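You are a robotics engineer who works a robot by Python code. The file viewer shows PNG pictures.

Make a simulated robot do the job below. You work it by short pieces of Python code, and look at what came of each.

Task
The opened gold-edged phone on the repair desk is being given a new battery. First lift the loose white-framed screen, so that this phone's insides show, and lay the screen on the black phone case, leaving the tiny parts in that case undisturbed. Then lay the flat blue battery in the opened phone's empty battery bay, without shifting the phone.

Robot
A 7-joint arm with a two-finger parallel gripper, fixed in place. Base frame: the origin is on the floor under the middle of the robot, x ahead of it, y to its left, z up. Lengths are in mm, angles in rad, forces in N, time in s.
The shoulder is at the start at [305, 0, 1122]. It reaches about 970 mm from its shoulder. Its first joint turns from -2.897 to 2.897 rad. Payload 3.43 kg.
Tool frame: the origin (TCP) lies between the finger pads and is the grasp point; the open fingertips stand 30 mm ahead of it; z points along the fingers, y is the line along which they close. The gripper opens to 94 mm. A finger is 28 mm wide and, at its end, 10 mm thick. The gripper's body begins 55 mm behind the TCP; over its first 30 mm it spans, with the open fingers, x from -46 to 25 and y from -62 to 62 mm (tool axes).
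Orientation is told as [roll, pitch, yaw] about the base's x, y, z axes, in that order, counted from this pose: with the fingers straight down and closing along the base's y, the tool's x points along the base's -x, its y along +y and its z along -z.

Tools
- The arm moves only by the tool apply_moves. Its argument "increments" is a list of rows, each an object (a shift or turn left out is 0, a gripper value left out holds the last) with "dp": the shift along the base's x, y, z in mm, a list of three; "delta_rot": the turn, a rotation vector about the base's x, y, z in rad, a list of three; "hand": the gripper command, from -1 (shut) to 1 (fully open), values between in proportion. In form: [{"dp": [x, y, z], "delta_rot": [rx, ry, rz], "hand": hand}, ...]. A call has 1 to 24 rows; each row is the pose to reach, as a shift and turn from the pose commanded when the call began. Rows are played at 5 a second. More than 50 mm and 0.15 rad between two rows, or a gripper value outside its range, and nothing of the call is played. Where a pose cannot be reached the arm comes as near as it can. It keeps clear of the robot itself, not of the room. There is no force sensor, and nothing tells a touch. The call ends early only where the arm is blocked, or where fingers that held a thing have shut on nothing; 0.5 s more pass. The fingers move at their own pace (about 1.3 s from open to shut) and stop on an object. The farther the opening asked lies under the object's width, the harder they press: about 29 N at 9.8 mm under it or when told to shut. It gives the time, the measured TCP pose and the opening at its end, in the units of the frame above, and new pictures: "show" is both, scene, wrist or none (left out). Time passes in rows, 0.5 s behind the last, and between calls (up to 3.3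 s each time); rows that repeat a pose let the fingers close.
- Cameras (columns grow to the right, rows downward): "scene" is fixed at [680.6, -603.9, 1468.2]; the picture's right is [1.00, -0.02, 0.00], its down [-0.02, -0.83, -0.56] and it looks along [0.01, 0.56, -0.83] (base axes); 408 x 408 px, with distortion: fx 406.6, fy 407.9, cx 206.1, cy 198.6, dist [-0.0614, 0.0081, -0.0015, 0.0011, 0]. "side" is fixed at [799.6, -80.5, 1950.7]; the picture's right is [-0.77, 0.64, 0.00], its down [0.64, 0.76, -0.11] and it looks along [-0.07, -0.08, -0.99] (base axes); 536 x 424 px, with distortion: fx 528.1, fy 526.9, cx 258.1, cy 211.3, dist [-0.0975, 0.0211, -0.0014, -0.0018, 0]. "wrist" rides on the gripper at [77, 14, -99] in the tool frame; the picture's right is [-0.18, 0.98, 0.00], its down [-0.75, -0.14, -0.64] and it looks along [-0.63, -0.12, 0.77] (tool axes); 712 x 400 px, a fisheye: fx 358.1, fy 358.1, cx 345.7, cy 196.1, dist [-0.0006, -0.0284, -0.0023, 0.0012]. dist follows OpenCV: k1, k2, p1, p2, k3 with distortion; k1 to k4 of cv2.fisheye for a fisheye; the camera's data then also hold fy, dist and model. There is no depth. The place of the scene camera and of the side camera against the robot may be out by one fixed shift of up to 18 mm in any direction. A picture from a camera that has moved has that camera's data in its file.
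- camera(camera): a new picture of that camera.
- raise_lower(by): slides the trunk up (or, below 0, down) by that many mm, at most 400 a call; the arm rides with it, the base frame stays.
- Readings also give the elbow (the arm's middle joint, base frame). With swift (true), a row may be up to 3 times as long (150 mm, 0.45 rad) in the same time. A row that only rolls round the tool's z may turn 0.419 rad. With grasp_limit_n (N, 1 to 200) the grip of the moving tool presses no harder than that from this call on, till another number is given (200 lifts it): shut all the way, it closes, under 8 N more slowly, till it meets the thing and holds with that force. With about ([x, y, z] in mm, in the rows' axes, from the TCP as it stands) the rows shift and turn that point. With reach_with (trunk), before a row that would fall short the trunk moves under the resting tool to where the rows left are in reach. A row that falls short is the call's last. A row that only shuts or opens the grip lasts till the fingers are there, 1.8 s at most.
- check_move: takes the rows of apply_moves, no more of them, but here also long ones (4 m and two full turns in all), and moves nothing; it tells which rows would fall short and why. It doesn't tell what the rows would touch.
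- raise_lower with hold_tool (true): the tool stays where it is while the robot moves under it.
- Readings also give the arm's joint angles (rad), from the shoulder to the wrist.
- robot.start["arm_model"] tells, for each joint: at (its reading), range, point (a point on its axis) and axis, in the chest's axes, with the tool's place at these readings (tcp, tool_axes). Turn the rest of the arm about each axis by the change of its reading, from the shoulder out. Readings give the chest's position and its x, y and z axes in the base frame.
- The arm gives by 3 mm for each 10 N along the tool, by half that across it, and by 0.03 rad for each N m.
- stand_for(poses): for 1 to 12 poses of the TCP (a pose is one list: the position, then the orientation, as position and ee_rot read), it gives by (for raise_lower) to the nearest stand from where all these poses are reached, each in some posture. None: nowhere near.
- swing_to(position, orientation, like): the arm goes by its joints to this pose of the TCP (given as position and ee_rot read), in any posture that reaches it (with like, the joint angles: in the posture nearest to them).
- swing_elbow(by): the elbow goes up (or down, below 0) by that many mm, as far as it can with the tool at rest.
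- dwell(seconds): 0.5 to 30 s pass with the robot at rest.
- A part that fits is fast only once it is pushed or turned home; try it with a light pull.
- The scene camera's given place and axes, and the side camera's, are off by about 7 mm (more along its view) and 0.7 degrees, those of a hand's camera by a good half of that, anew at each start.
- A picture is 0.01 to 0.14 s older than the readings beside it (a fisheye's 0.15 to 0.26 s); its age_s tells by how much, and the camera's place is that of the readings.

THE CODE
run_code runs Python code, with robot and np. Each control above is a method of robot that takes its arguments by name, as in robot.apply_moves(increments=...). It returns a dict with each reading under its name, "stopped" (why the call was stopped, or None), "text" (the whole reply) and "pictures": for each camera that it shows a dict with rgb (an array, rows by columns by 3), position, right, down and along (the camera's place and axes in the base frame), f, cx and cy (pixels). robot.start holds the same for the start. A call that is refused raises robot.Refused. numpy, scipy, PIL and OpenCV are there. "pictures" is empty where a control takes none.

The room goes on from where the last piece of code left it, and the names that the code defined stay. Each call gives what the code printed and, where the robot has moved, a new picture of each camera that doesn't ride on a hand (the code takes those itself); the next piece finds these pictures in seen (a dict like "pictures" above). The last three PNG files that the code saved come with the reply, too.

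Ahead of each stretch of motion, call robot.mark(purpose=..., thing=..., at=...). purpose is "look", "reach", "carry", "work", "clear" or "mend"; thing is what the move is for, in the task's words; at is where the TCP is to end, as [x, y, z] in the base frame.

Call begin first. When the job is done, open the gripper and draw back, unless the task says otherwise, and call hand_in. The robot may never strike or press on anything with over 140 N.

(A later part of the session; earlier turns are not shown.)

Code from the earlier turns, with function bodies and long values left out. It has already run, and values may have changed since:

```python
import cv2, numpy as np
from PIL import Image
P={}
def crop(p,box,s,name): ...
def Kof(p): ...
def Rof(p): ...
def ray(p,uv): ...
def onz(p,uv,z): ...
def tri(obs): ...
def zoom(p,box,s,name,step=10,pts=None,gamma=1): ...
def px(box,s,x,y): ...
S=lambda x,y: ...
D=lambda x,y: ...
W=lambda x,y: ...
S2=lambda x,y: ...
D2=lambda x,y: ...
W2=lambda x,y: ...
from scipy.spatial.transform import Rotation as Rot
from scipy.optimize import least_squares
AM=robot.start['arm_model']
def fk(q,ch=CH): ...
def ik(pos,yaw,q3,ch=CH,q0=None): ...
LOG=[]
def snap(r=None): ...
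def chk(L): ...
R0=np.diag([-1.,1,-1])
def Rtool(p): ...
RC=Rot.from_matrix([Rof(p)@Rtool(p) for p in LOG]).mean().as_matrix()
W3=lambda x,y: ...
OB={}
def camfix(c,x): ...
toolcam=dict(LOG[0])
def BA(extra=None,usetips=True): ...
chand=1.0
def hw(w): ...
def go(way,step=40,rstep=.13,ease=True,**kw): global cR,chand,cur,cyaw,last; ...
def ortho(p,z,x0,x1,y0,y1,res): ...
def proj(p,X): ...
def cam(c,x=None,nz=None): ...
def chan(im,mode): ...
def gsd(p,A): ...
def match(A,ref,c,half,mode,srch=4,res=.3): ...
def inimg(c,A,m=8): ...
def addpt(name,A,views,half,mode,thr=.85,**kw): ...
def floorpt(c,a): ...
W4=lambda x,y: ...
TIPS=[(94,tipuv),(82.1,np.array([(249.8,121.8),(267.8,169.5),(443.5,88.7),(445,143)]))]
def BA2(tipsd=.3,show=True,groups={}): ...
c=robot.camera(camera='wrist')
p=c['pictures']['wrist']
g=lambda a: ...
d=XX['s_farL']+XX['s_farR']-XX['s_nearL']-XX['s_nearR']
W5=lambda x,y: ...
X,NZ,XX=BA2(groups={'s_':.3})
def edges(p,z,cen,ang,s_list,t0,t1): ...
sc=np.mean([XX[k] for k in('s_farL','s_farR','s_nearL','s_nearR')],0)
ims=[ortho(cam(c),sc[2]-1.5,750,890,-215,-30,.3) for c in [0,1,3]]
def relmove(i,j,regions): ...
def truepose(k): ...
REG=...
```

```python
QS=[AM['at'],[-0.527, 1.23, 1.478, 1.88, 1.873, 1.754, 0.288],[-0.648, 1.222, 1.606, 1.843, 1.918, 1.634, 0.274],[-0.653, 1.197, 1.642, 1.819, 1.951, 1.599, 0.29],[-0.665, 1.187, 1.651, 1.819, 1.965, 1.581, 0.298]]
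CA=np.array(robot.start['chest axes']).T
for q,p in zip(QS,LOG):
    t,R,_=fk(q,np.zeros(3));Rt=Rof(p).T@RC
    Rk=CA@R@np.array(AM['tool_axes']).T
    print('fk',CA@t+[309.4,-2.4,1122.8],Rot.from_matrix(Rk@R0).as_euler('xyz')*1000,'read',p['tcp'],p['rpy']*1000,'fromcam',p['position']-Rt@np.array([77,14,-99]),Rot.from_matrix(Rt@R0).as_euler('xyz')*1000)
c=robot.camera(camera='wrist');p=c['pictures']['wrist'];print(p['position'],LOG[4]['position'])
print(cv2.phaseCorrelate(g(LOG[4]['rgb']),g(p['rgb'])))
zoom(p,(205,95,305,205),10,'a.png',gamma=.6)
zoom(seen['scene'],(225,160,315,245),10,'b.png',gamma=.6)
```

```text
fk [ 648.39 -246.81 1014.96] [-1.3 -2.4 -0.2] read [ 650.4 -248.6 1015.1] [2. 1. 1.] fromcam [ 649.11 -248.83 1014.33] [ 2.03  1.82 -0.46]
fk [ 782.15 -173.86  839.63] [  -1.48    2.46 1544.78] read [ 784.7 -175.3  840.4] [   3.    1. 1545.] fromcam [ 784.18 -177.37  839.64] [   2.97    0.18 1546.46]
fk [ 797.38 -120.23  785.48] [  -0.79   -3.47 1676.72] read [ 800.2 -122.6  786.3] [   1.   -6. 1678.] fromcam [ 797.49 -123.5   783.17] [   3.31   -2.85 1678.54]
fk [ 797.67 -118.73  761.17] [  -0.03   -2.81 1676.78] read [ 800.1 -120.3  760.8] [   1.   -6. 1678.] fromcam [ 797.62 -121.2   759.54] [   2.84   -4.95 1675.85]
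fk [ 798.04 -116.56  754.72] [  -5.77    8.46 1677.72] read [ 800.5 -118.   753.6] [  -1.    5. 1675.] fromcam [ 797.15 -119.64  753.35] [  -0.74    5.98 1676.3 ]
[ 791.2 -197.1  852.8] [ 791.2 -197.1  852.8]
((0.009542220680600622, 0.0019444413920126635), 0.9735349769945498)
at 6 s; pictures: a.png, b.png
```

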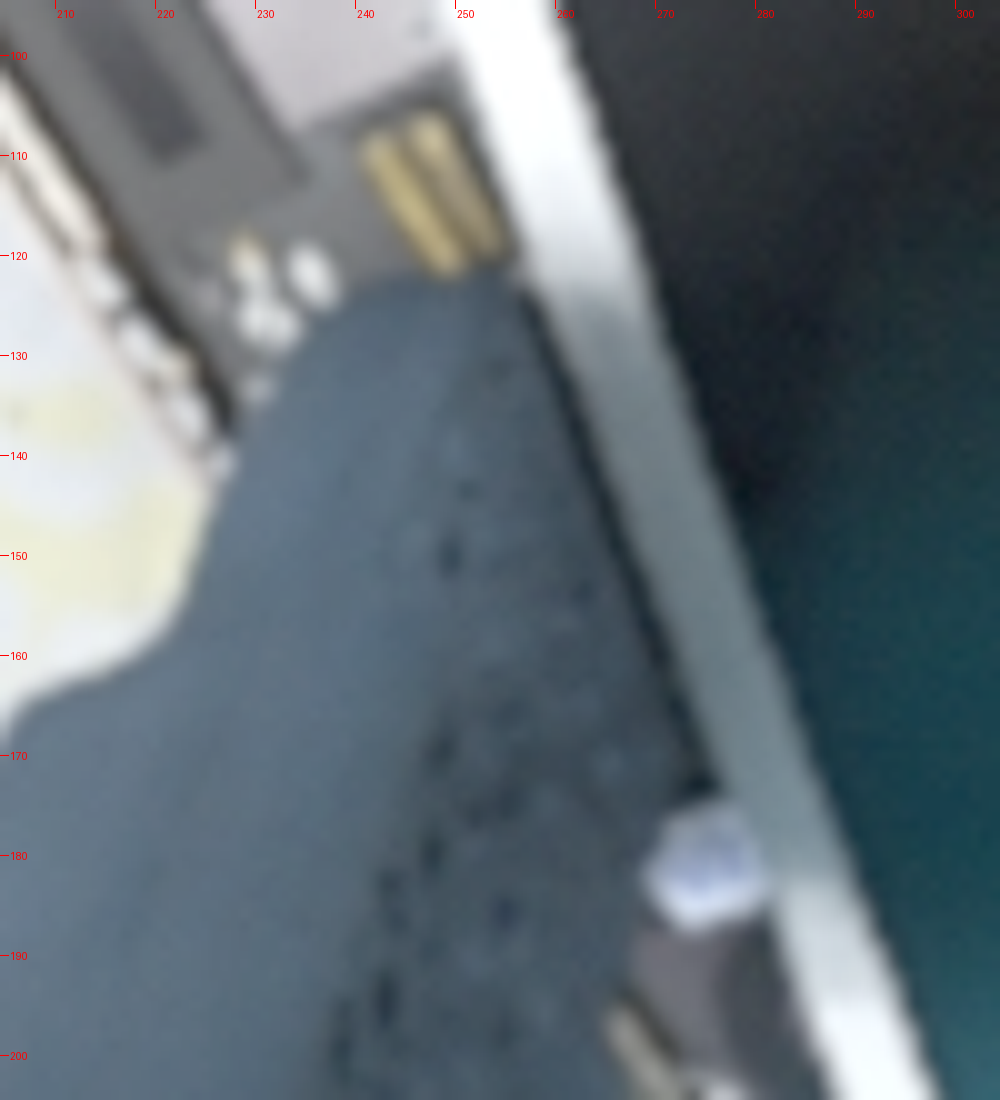

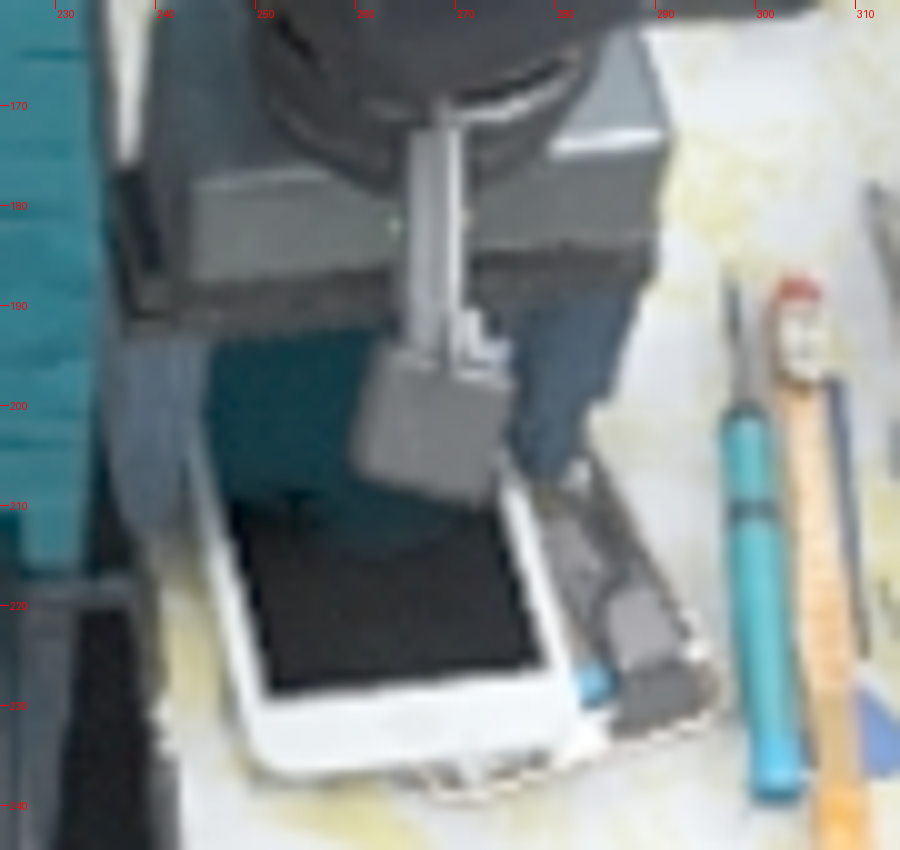

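```python
CT=np.array([77,14,-99.]);toolcam['position']=CT
RC=Rot.from_matrix([Rof(p)@Rtool(p) for p in LOG]).mean().as_matrix();toolcam['right'],toolcam['down'],toolcam['along']=RC
def fixpose(p):
    if 'orig' not in p: p['orig']=(p['position'].copy(),Rof(p))
    Rt=Rot.from_matrix([Rtool(p),p['orig'][1].T@RC]).mean().as_matrix()
    p['position']=p['tcp']+Rt@CT;p['right'],p['down'],p['along']=RC@Rt.T
for p in LOG: fixpose(p)
_snap=snap
def snap(r):
    p=_snap(r);fixpose(p);return p
NZ={}
X,NZ,XX=BA2(groups={'s_':.3},show=False)
relmove(3,4,REG)
OB['s_farL'][4]=W5(1059,877);OB['s_farR'][4]=W5(595,937);OB['s_nearR'][4]=W5(297,57)
for k in OB:
    if 3 in OB[k] and not k.startswith('s_') and inimg(4,XX[k]):
        A=onz(cam(3),OB[k][3],XX[k][2])[0];s,u,d=match(A,3,4,3.2,'y' if k[0]=='_' else 'g')
        if s>.9: OB[k][4]=u
TIPS.append((77.6,np.array([(255.2,120.9),(272.5,169.3),(438.2,89.3),(440,143.5)])))
X,NZ,XX=BA2(groups={'s_':.3})
for k in range(5):print(k,*truepose(k),LOG[k]['tcp'])
```

```text
cost 55.9666812248026 277
wrist [-1.11 -1.71 -4.01] [0.39 0.38 0.51] [ 8.78 -1.36  1.28] tipw,tipz,desk [ -0.8    0.03 716.39] [0.25 0.3  0.82]
0 [-0.23  0.32 -0.02] [-1.38 -2.08  2.05]
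1 [ 0.31  0.17 -0.42] [ 0.44 -0.72  0.51]
2 [-0.42 -0.52 -0.05] [-0.31  2.09 -2.65]
3 [ 0.34 -0.05  0.57] [0.62 0.2  1.35]
n 62 med 0.11042220088599208 corr [ 0.34 -0.5   0.24] [ 2.17 -3.72 -1.02]
3 [ 800.48 -120.29  761.42] [   0.35   -6.41 1677.85]
4 [ 800.37 -118.24  754.01] [   1.73    2.21 1677.32]
cost 62.23132634989541 315
wrist [-1.07 -1.79 -4.02] [0.36 0.36 0.47] [ 9.13 -1.58  0.59] tipw,tipz,desk [ -0.81   0.03 716.19] [0.21 0.3  0.74]
0 [-0.25  0.36 -0.02] [-1.82 -1.92  2.12]
1 [ 0.31  0.2  -0.49] [ 0.33 -0.26  0.47]
2 [-0.39 -0.39 -0.16] [-0.59  2.67 -2.74]
3 [0.33 0.08 0.43] [0.37 0.93 1.3 ]
4 [ 0.   -0.28  0.23] [ 0.86 -1.74  0.41]
s_farL [764.92 -63.53 724.24] [0.41 0.62 0.77]
s_farR [826.82 -57.01 724.17] [0.44 0.7  0.81]
s_nearL [ 777.72 -180.69  724.38] [0.46 0.45 0.83]
s_nearR [ 839.57 -174.31  724.24] [0.42 0.41 0.82]
hole1 [897.35  21.13 717.11] [0.86 1.03 1.41]
hole2 [915.38  21.28 717.6 ] [0.84 1.09 1.72]
gold [910.55  54.27 718.64] [0.88 1.04 1.31]
spk [794.8  -50.43 723.73] [0.43 0.73 0.87]
blue [ 848.34 -175.06  720.4 ] [0.6  0.58 1.33]
band [ 887.42 -137.71  725.18] [0.78 0.74 1.76]
b_farL [ 768.01 -320.05  718.52] [0.71 0.57 1.3 ]
b_farR [ 810.56 -319.94  718.94] [0.78 0.58 1.35]
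b_nearL [ 768.19 -435.87  717.35] [0.94 0.77 1.99]
b_nearR [ 811.07 -435.68  718.2 ] [0.99 0.76 2.01]
spot [ 828.17 -344.34  716.19] [0.76 0.62 0.75]
pl1 [ 783.82 -253.69  717.48] [0.67 0.56 1.35]
pl2 [ 798.97 -296.78  717.76] [0.74 0.58 1.35]
bconn [ 805.38 -388.43  719.32] [0.86 0.64 1.26]
beige0 [691.55 264.46  75.43] [ 2.02 10.96 17.89]
beige1 [691.35 292.58 318.8 ] [ 1.74  8.68 10.49]
screw [ 847.58 -150.86  720.18] [0.85 0.83 2.26]
shieldA [ 864.06 -152.98  720.26] [1.01 0.77 2.1 ]
shieldB [ 852.62 -145.15  720.91] [0.74 0.73 1.75]
conn [ 842.53 -130.    721.33] [1.04 1.57 3.33]
label [840.02 -92.92 721.89] [1.16 2.63 3.78]
wscrew [ 871.11 -169.    720.89] [0.85 0.53 1.57]
bluec [ 850.96 -170.39  717.76] [0.81 0.57 2.02]
shieldC [ 857.22 -169.37  717.97] [0.81 0.55 1.84]
rimc [ 873.67 -182.11  720.08] [1.03 0.49 1.85]
0 [ 650.   -247.98 1014.94] [2.   2.65 3.17] [ 650.4 -248.6 1015.1]
1 [ 784.99 -175.07  839.93] [   2.38   -0.24 1546.28] [ 784.7 -175.3  840.4]
2 [ 800.13 -123.07  786.09] [   1.6    -4.31 1674.49] [ 800.2 -122.6  786.3]
3 [ 800.57 -120.19  761.26] [  -0.12   -6.08 1677.34] [ 800.1 -120.3  760.8]
4 [ 800.29 -118.18  753.9 ] [  -0.42    3.94 1677.12] [ 800.5 -118.   753.6]
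at 6 s; pictures: none, as the robot has not moved
```

```python
def jac(q,off):
    t,R,_=fk(q);J=np.zeros((6,7));o=R.T@off
    for i in range(7):
        d=np.array(q,float);d[i]+=1e-5;t2,R2,_=fk(d);J[:3,i]=(t2+R2@o-t-off)/1e-5/1000;J[3:,i]=Rot.from_matrix(R2@R.T).as_rotvec()/1e-5
    return J
J=jac(QS[3],np.zeros(3));Jt=jac(QS[3],np.array([43,5,-30.]))
from scipy.linalg import null_space
N=null_space(J)[:,0];print('null',N)
for a,b,dx in((2,3,[-.1,2,-24]),(3,4,[-.7,1.4,-10])):
    dq=np.array(QS[b])-QS[a];ex=np.linalg.pinv(J)@np.r_[np.array(dx)/1000,0,0,0];e=dq-ex
    print(dq*1000,ex*1000,'resid',e*1000,'null part',e@N*1000,(e-N*(e@N))*1000)
print('torques 10N up',Jt[:3].T@[0,0,10],'x',Jt[:3].T@[10,0,0],'y',Jt[:3].T@[0,10,0])
# rim height: profile across the +x rim in several views
import matplotlib; matplotlib.use('Agg')
```

```text
null [-0.04 -0.53 -0.46  0.    0.4   0.55  0.22]
[ -5. -25.  36. -24.  33. -35.  16.] [ -6.19 -27.42  33.17 -23.3   34.97 -31.55  16.58] resid [ 1.19  2.42  2.83 -0.7  -1.97 -3.45 -0.58] null part -5.431362711284241 [ 0.97 -0.45  0.34 -0.7   0.22 -0.48  0.61]
[-12. -10.   9.   0.  14. -18.   8.] [ -4.76 -11.62  14.62  -7.01  14.88 -12.81   6.3 ] resid [-7.24  1.62 -5.62  7.01 -0.88 -5.19  1.7 ] null part -0.8069525132273634 [-7.27  1.2  -5.99  7.01 -0.56 -4.75  1.88]
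torques 10N up [ 0.01  3.56 -3.88  1.38  0.42 -0.12 -0.  ] x [-1.14  3.09 -2.61 -2.49  2.17 -0.91  0.05] y [-5.35  2.38  0.92 -2.79  0.92  2.17 -0.43]
Traceback (most recent call last):
  File "code22", line 15, in <module>
    import matplotlib; matplotlib.use('Agg')
    ^^^^^^^^^^^^^^^^^
ModuleNotFoundError: No module named 'matplotlib'
at 6 s; pictures: none, as the robot has not moved
```

```python
ims=[ortho(cam(c),722,765,890,-215,-110,.28) for c in ['scene','side',0,1,3,4]]
o=np.vstack([np.hstack(ims[:3]),np.hstack(ims[3:])]).copy();o=(255*(o/255.)**1.8).astype(np.uint8)
h,w=ims[0].shape[:2]
for i in range(3):
    for j in range(2):
        for x in range(770,890,10):
            for y in range(-210,-110,10): cv2.circle(o,(int(i*w+(x-765)/.28),int(j*h+(-110-y)/.28)),1,(255,0,0),-1)
Image.fromarray(o).save('a.png')
zoom(P['scene'],(240,215,305,250),18,'b.png',gamma=2)
```

```text
at 6 s; pictures: a.png, b.png
```

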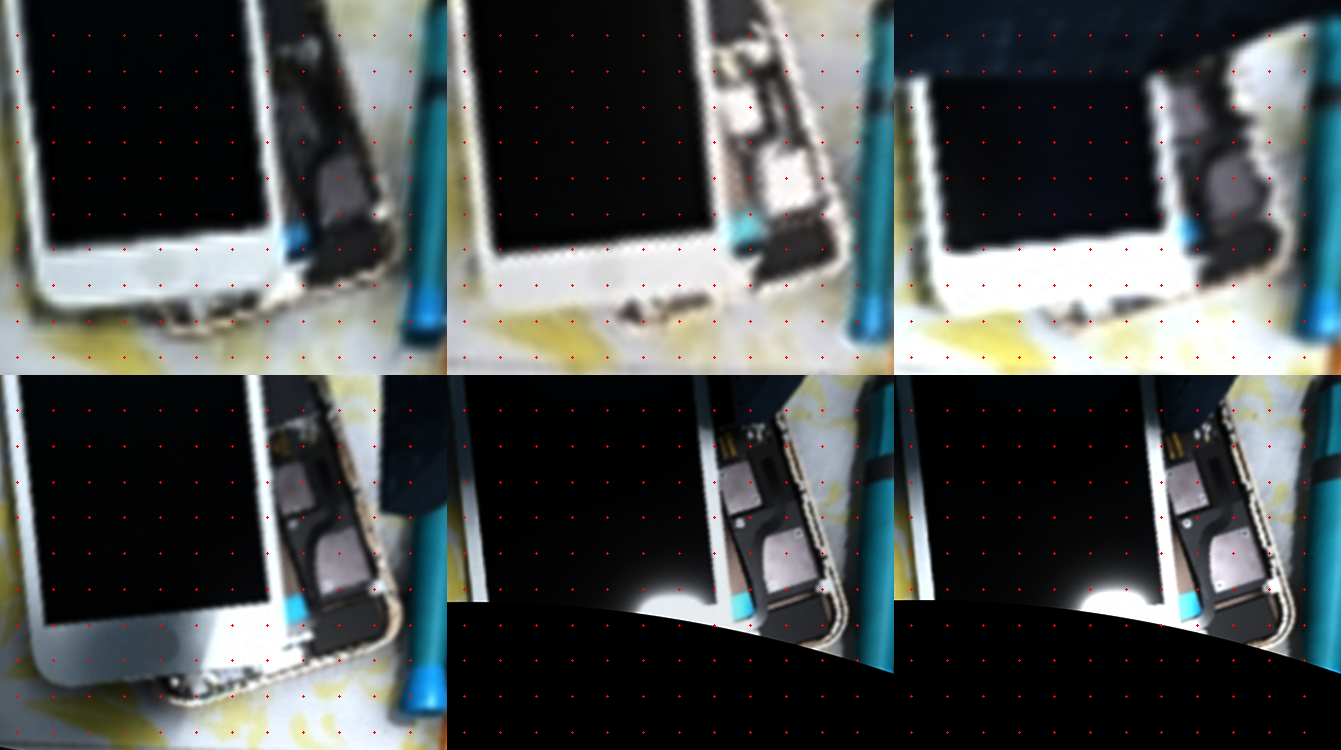

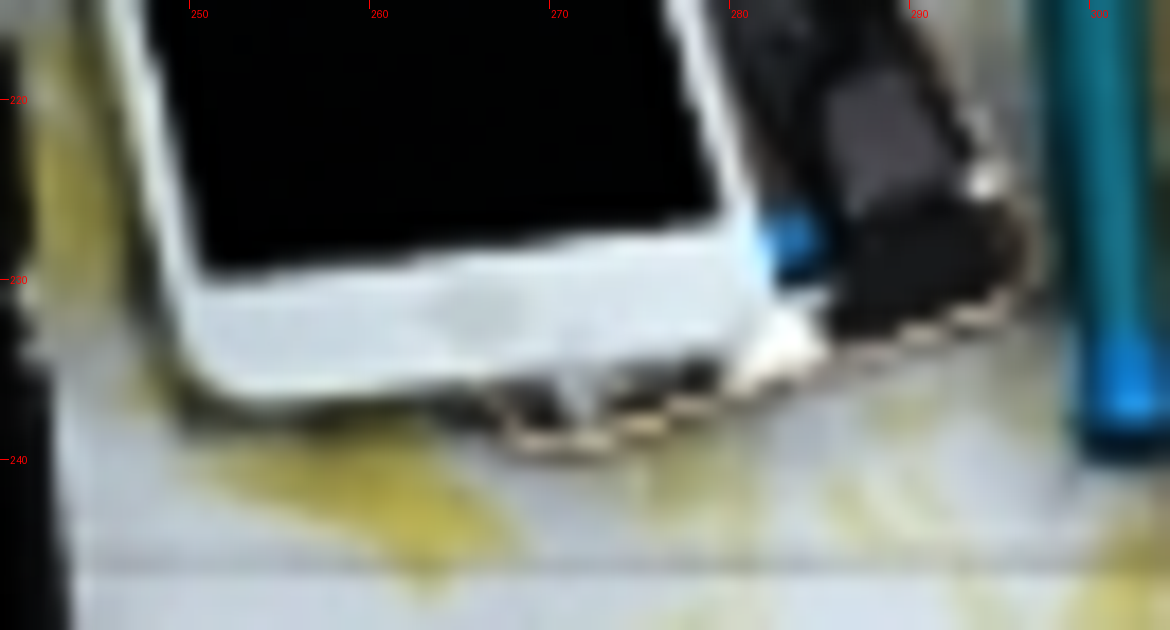

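```python
go([([800.5,-118.6,750],1.679,None)])
snap(last)
REG=[((155,10,235,100),720.8),((15,25,55,70),716.2),((85,50,112,98),717),((300,215,430,238),724.25),((520,10,680,150),150),((475,8,515,85),0)]
relmove(4,5,REG)
```

```text
clock: 6.1
position: [800.5, -118.0, 753.4]
ee_rot: [-0.007, 0.007, 1.675]
gripper_width: 77.5
joint angles: [-0.665, 1.187, 1.653, 1.82, 1.967, 1.58, 0.298]
elbow: [621.0, 203.1, 966.4]
joints allow a turn about the tool's z of: [2.618, -3.491]
trunk travel left (down, up): [-237.0, 253.0]
chest position: [309.3, -2.4, 1122.8]
chest axes: [[1.0, 0.0, -0.0033], [0.0, 1.0, 0.0025], [0.0033, -0.0025, 1.0]]
n 55 med 0.09660522316583808 corr [-0.24 -0.13  0.13] [ 0.52 -0.62  0.2 ]
4 [ 800.29 -118.18  753.9 ] [  -0.42    3.94 1677.12]
5 [ 800.18 -118.07  753.57] [  -6.2     6.54 1676.1 ]
at 6 s; pictures: scene, side, w.png
```

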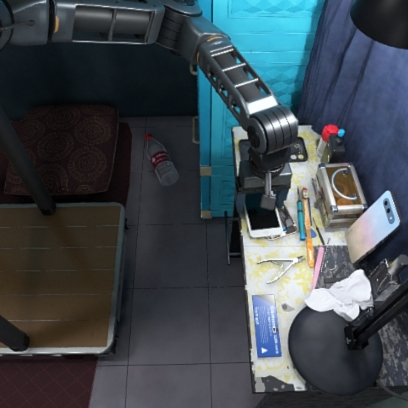

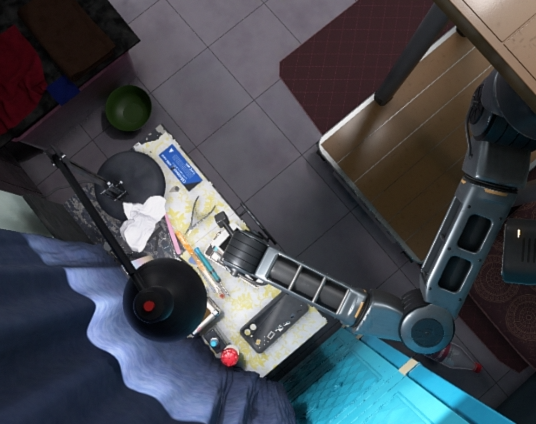

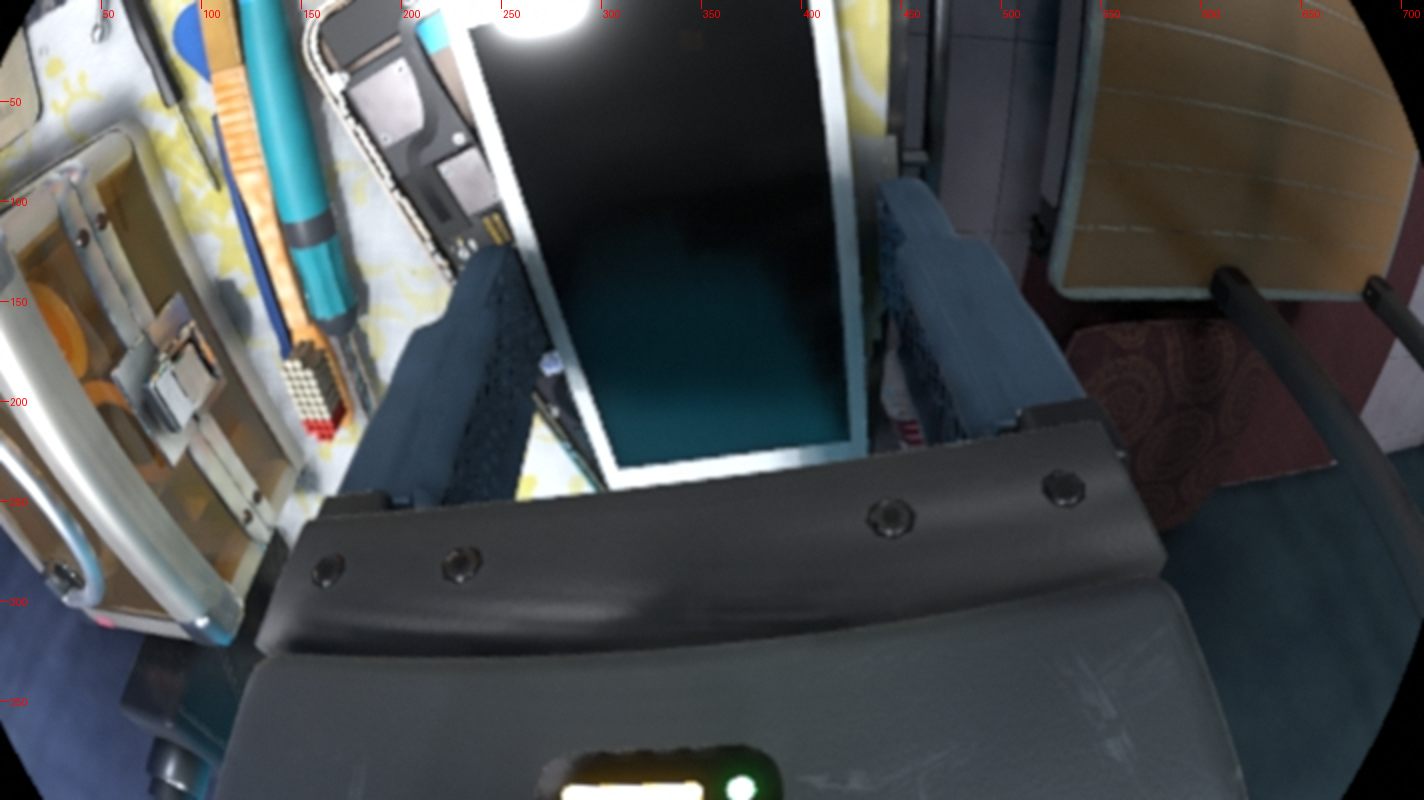

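```python
ims=[]
tc=camfix(toolcam,X)
def toolview(p,yc,res=.12):
    # fingertip plane z=30 in the tool frame, centred on y=yc
    ys=np.arange(-14,14,res)+yc;xs=np.arange(22,-22,-res);gy,gx=np.meshgrid(ys,xs)
    uv=proj(tc,np.c_[gx.ravel(),gy.ravel(),np.full(gx.size,30)]).astype(np.float32).reshape(gx.shape+(2,))
    return cv2.remap(p['rgb'],uv[...,0],uv[...,1],cv2.INTER_CUBIC),ys,xs
rows=[]
for sgn in(-1,1):
    r_=[]
    for k in (0,1,2,3,4,5):
        im,ys,xs=toolview(LOG[k],sgn*LOG[k]['w']/2);im=(255*(im/255.)**.6).astype(np.uint8);im[::6,len(ys)//2]=(255,0,0);r_.append(im)
    rows.append(np.hstack(r_))
Image.fromarray(np.vstack(rows)).save('a.png')
zoom(LOG[0],(170,110,280,270),7,'b.png',gamma=.8)
```

```text
at 6 s; pictures: a.png, b.png
```

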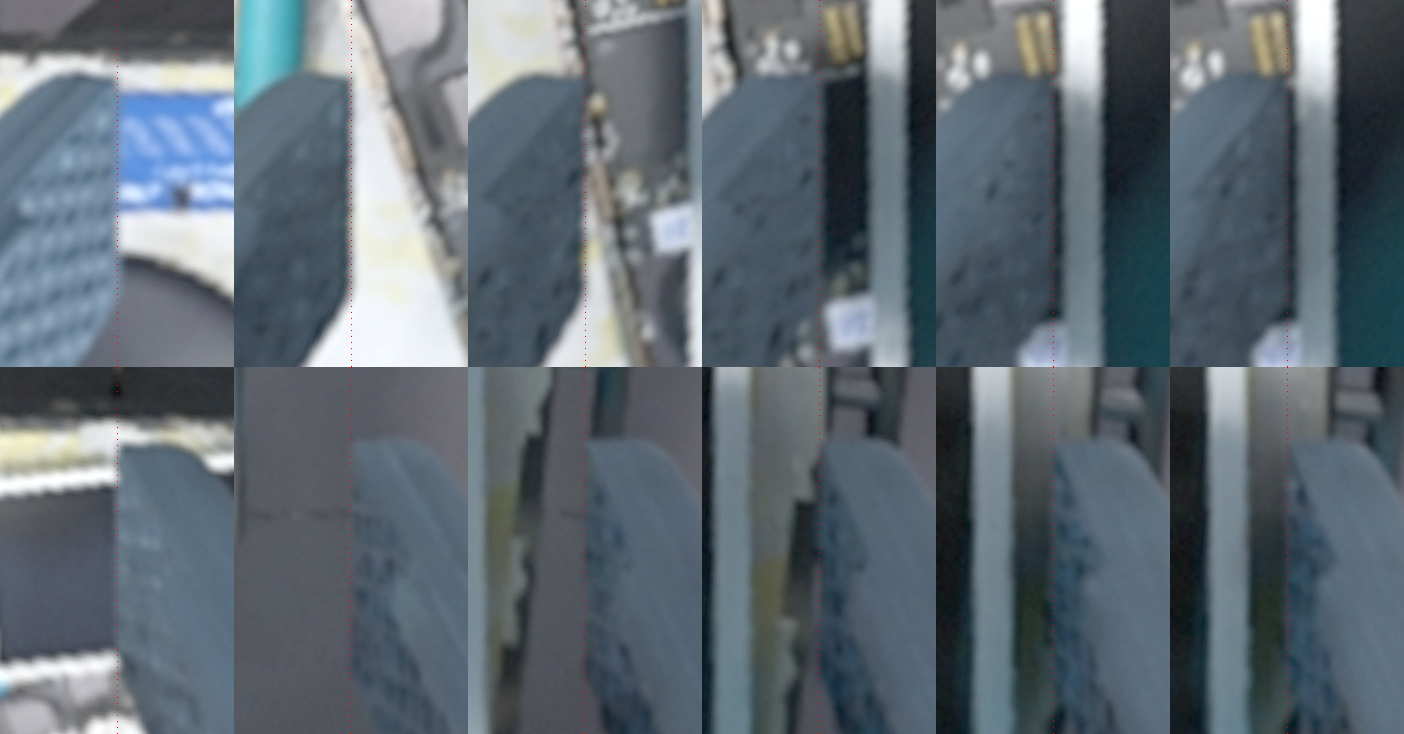

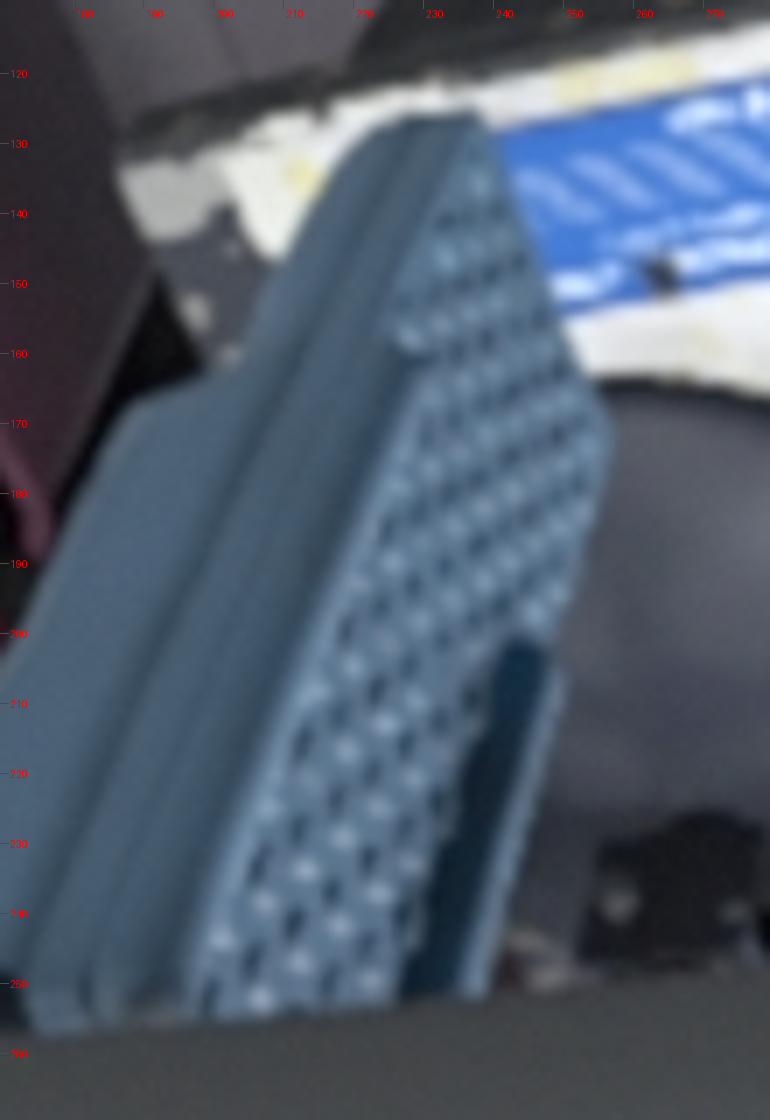

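```python
E=lambda r,p,y:Rot.from_euler('xyz',[r,p,y])
go([([800.5,-118.6,753.9],E(-.008,0,1.679),None),([802.1,-118.8,753.9],E(-.008,0,1.679),None)])
snap(last)
relmove(4,len(LOG)-1,REG)
def tipshow(ks,name='a.png'):
    rows=[]
    for sgn in(-1,1):
        r_=[]
        for k in ks:
            im,ys,xs=toolview(LOG[k],sgn*LOG[k]['w']/2);im=(255*(im/255.)**.6).astype(np.uint8);im[::6,len(ys)//2]=(255,0,0);r_.append(im)
        rows.append(np.hstack(r_))
    Image.fromarray(np.vstack(rows)).save(name)
tipshow([4,5,6])
```

```text
clock: 7.0
position: [802.0, -118.7, 753.1]
ee_rot: [-0.007, -0.004, 1.677]
gripper_width: 77.9
joint angles: [-0.658, 1.192, 1.653, 1.813, 1.969, 1.581, 0.298]
elbow: [622.6, 197.1, 967.5]
joints allow a turn about the tool's z of: [2.443, -3.491]
trunk travel left (down, up): [-237.0, 253.0]
chest position: [309.5, -2.3, 1122.6]
chest axes: [[1.0, 0.0001, -0.0035], [-0.0001, 1.0, 0.0024], [0.0035, -0.0024, 1.0]]
n 55 med 0.2048617291326451 corr [-1.67  0.69  0.98] [-0.32  4.77  4.16]
4 [ 800.29 -118.18  753.9 ] [  -0.42    3.94 1677.12]
6 [ 800.97 -118.09  754.05] [ -14.19   -1.39 1675.37]
at 7 s; pictures: scene, side, w.png, a.png
```

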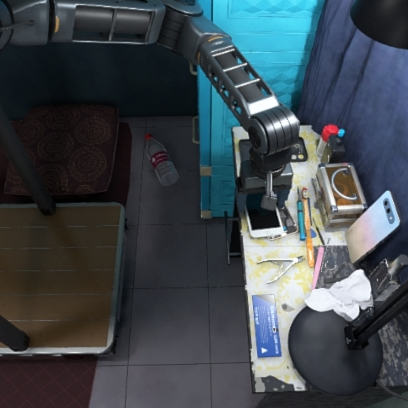

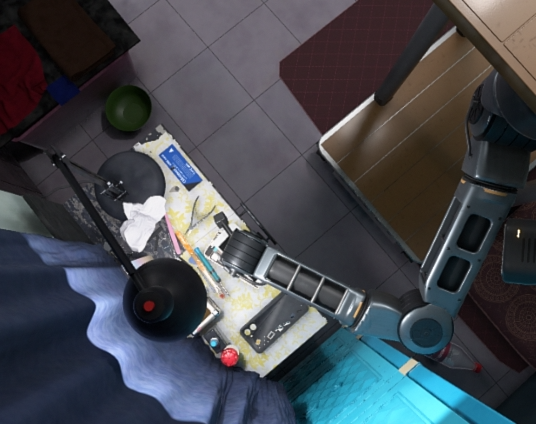

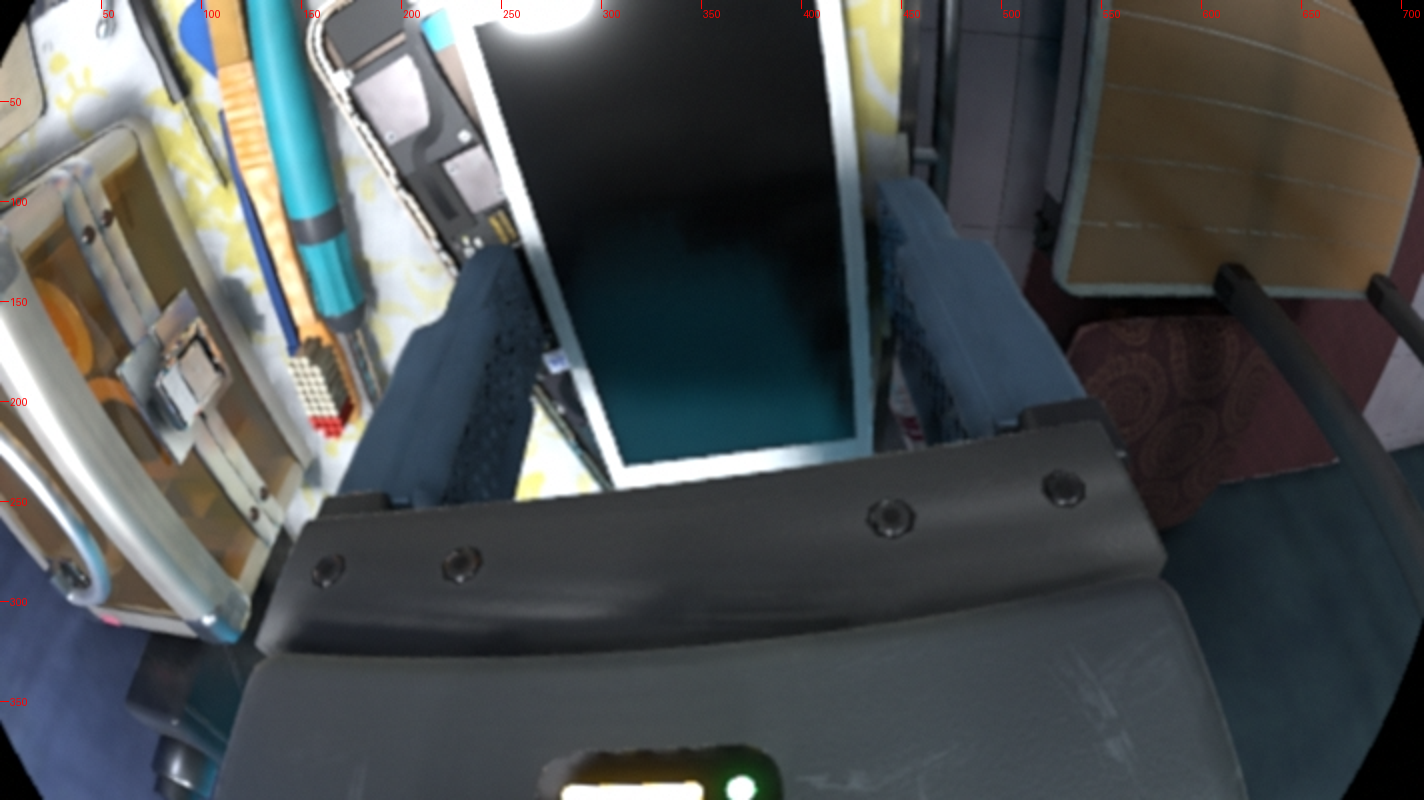

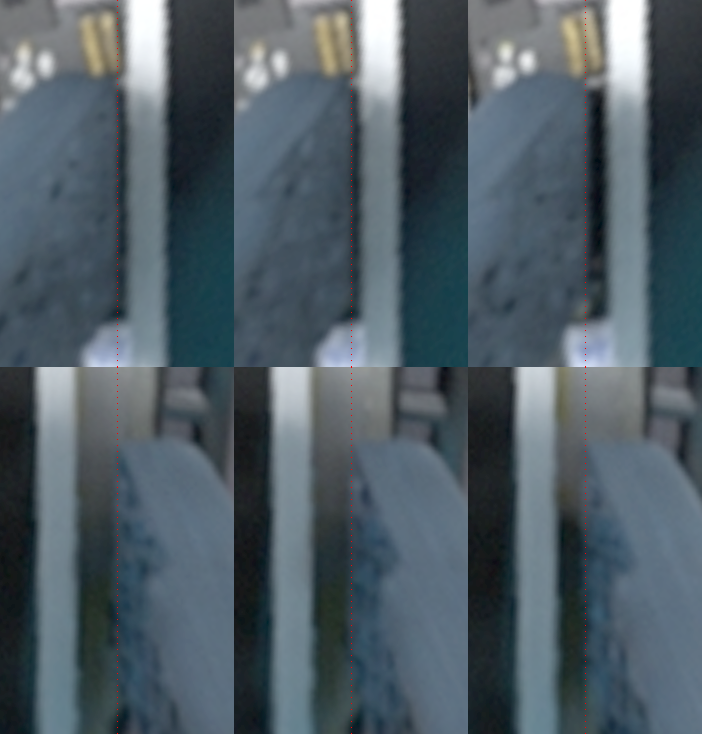

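```python
def grip(w,**kw):
    global chand,last
    chand=hw(w);last=robot.apply_moves(increments=[{'hand':chand}],**kw);print(last['text']);return last
grip(58,grasp_limit_n=12)
snap(last)
tipshow([5,6,7])
relmove(6,7,REG)
```

```text
clock: 8.1
position: [801.5, -118.9, 753.4]
ee_rot: [-0.005, -0.003, 1.676]
gripper_width: 70.7
joint angles: [-0.656, 1.194, 1.653, 1.813, 1.965, 1.585, 0.297]
elbow: [625.3, 197.3, 972.5]
joints allow a turn about the tool's z of: [2.443, -3.491]
trunk travel left (down, up): [-237.0, 253.0]
chest position: [309.5, -2.3, 1122.6]
chest axes: [[1.0, 0.0, -0.0035], [0.0, 1.0, 0.0025], [0.0035, -0.0025, 1.0]]
n 56 med 0.10663521796072928 corr [-1.28  0.47  0.71] [0.44 4.6  3.07]
6 [ 800.97 -118.09  754.05] [ -14.19   -1.39 1675.37]
7 [ 800.84 -118.43  754.14] [ -10.56   -4.03 1675.55]
at 8 s; pictures: scene, side, w.png, a.png
```

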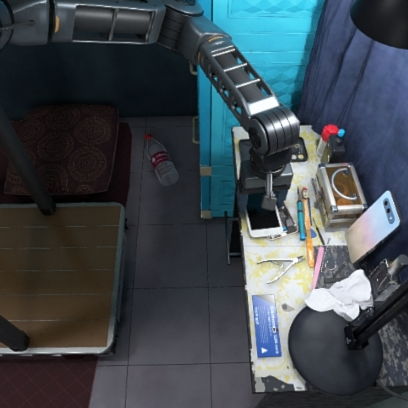

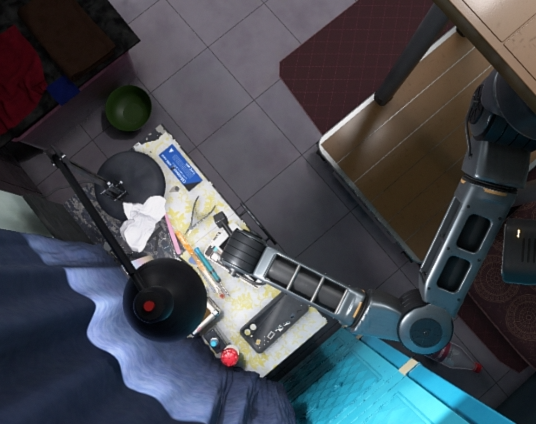

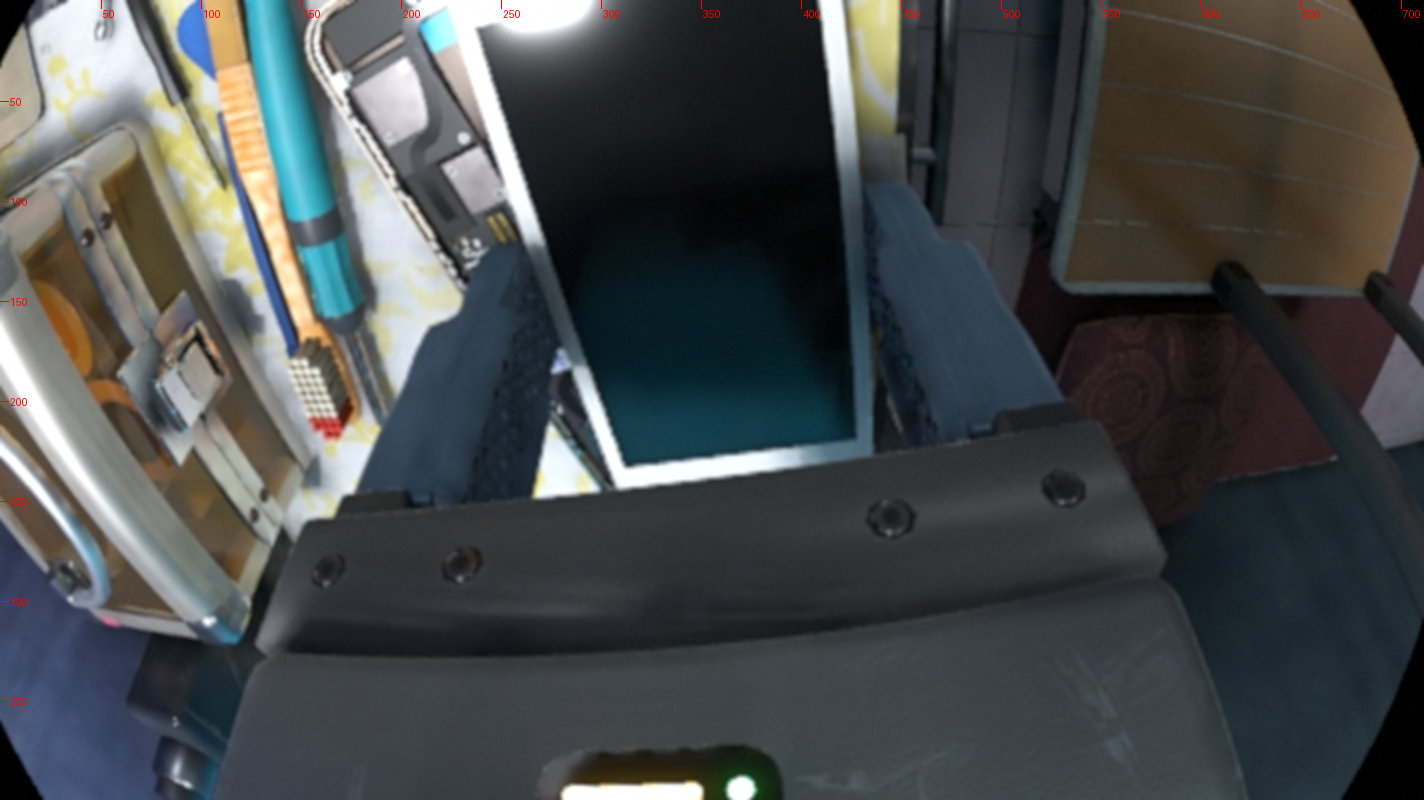

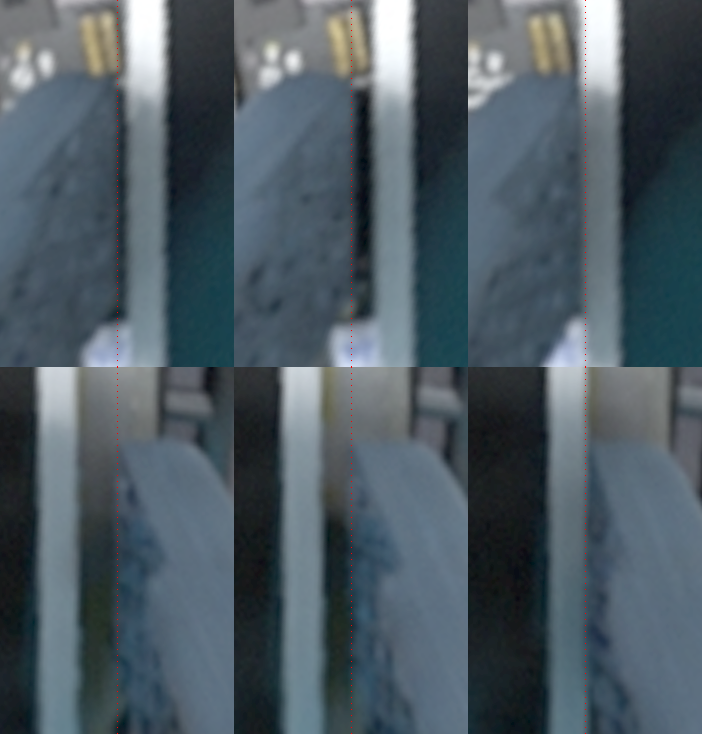

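```python
def avgpic(c,n=6):
    L=[robot.camera(camera=c)['pictures'][c]['rgb'].astype(np.float32) for _ in range(n)];return np.mean(L,0).astype(np.uint8)
def orthos(ps,z,x0,x1,y0,y1,res,name,gamma=1,ncol=3,grid=10,polys=()):
    ims=[]
    for p in ps:
        o=ortho(p,z,x0,x1,y0,y1,res);o=(255*(o/255.)**gamma).astype(np.uint8)
        for x in range(int(np.ceil(x0/grid)*grid),x1,grid):
            for y in range(int(np.ceil(y0/grid)*grid),y1,grid): cv2.circle(o,(int(round((x-x0)/res)),int(round((y1-y)/res))),1,(255,0,0),-1)
            if x%20==0: cv2.putText(o,str(x),(int((x-x0)/res)-10,10),0,.35,(255,0,0))
        for y in range(int(np.ceil(y0/20)*20),y1,20): cv2.putText(o,str(y),(0,int((y1-y)/res)+4),0,.35,(255,0,0))
        for pl in polys:
            pl=np.array(pl)[:,:2];cv2.polylines(o,[np.round(np.c_[(pl[:,0]-x0)/res,(y1-pl[:,1])/res]).astype(np.int32)],True,(0,255,0),1)
        ims.append(o)
    while len(ims)%ncol: ims.append(ims[0]*0)
    Image.fromarray(np.vstack([np.hstack(ims[i:i+ncol]) for i in range(0,len(ims),ncol)])).save(name)
orthos([cam(c) for c in('scene','side',0)],724,750,945,-10,90,.28,'a.png',gamma=.55,ncol=1)
```

```text
at 8 s; pictures: a.png
```

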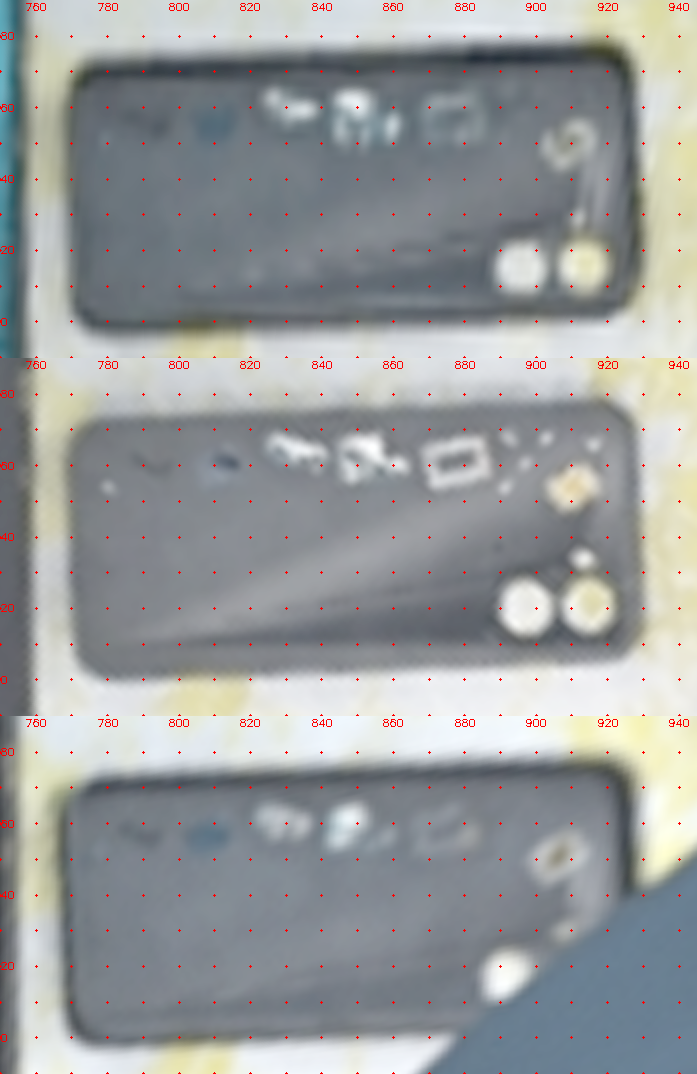

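```python
chk([[802,-119,775,1.679],[849.5,39.3,775,.25],[849.5,39.3,755,.25],[849.5,39.3,790,.25],[810,-170,820,1.75]])
robot.mark(purpose='carry',thing='white-framed screen',at=[849.5,39.3,755.5])
o=E(-.008,0,1.679)
go([([802.1,-118.8,757],o,None),([802.1,-118.8,765],o,None),([802.1,-118.8,775],o,None)])
snap(last);tipshow([7,8])
```

```text
[[802, -119, 775, 1.679], [849.5, 39.3, 775, 0.25], [849.5, 39.3, 755, 0.25], [849.5, 39.3, 790, 0.25], [810, -170, 820, 1.75]] 
   every row is in reach
clock: 9.1
position: [801.9, -119.2, 776.8]
ee_rot: [-0.004, -0.007, 1.676]
gripper_width: 71.1
joint angles: [-0.654, 1.22, 1.628, 1.836, 1.934, 1.609, 0.283]
elbow: [627.8, 198.0, 980.1]
joints allow a turn about the tool's z of: [2.094, -3.491]
trunk travel left (down, up): [-237.0, 253.0]
chest position: [309.5, -2.4, 1122.6]
chest axes: [[1.0, 0.0, -0.0035], [0.0, 1.0, 0.0025], [0.0035, -0.0025, 1.0]]
at 9 s; pictures: scene, side, w.png, a.png
```

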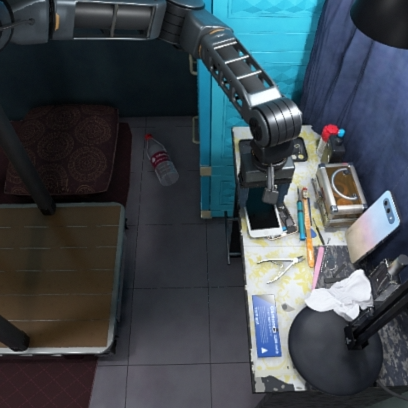

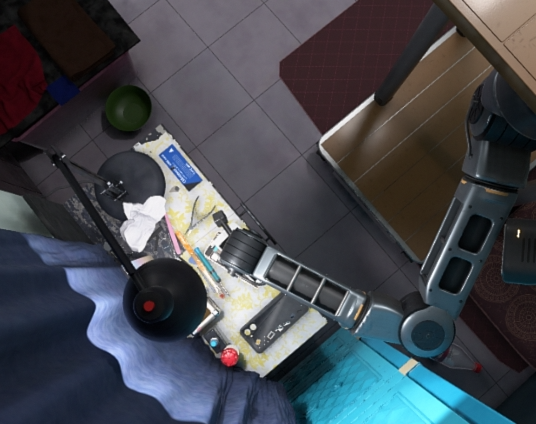

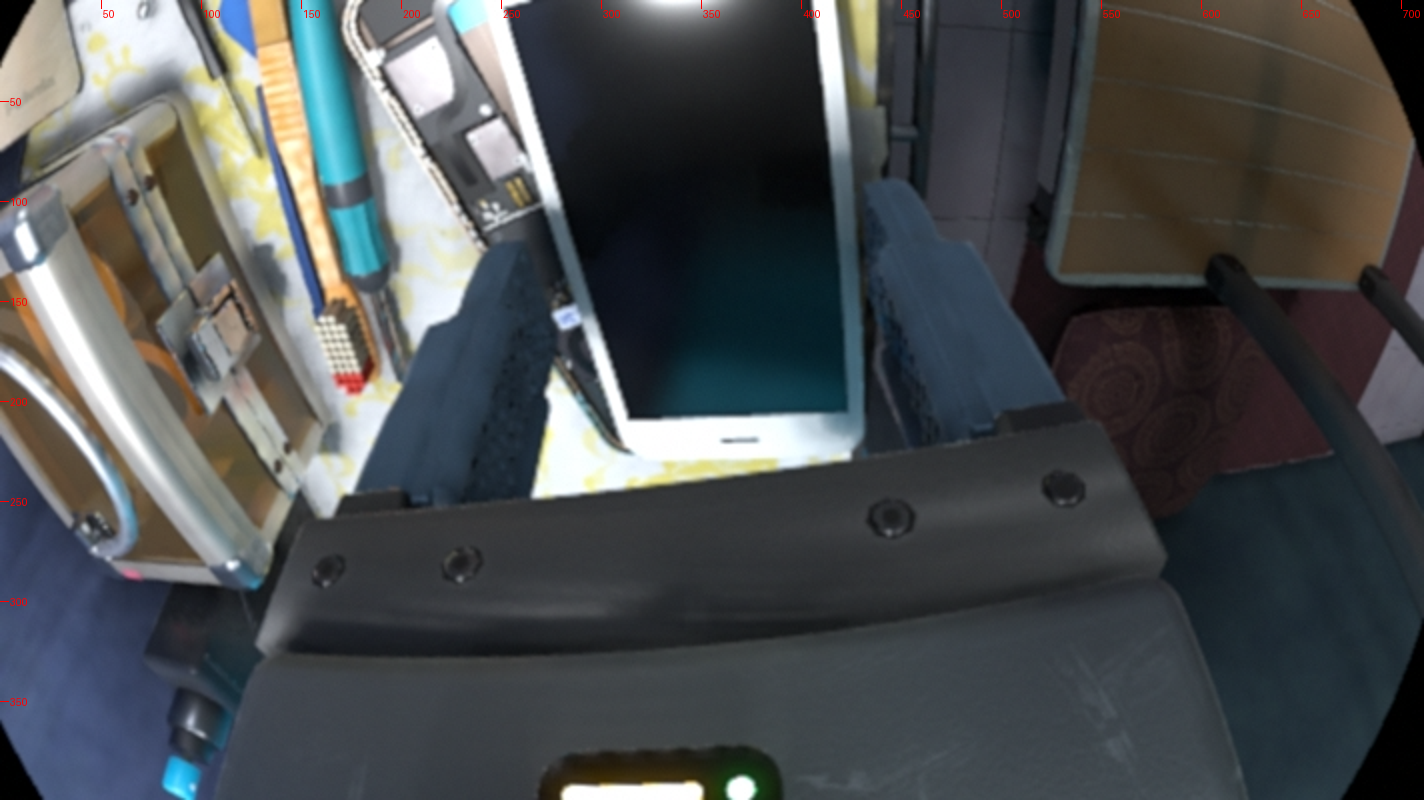

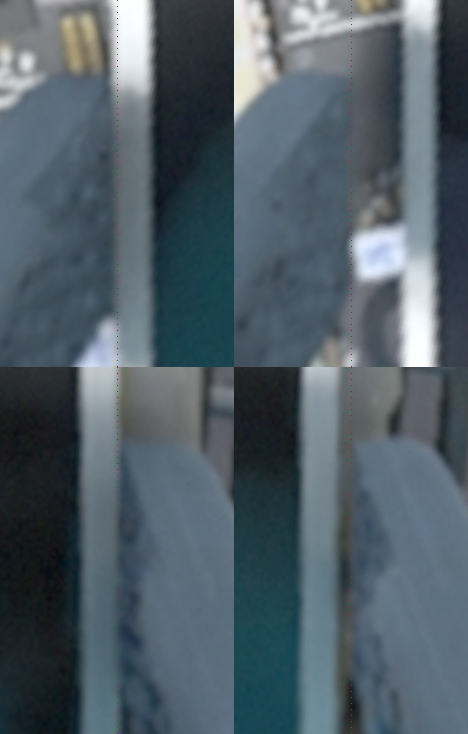

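```python
c=robot.camera(camera='wrist');p=c['pictures']['wrist'];print(c['text'],p['position'],LOG[-1]['orig'][0],p['age_s'])
zoom(p,(0,0,712,400),2,'a.png',step=50)
c=robot.camera(camera='scene');zoom(c['pictures']['scene'],(225,160,315,245),10,'b.png',gamma=.8)
zoom(seen['scene'],(225,160,315,245),10,'c.png',gamma=.8)
```

```text
taken [ 793.9 -197.4  874.8] [ 794.1 -198.7  874.2] 0.223
at 10 s; pictures: a.png, b.png, c.png
```

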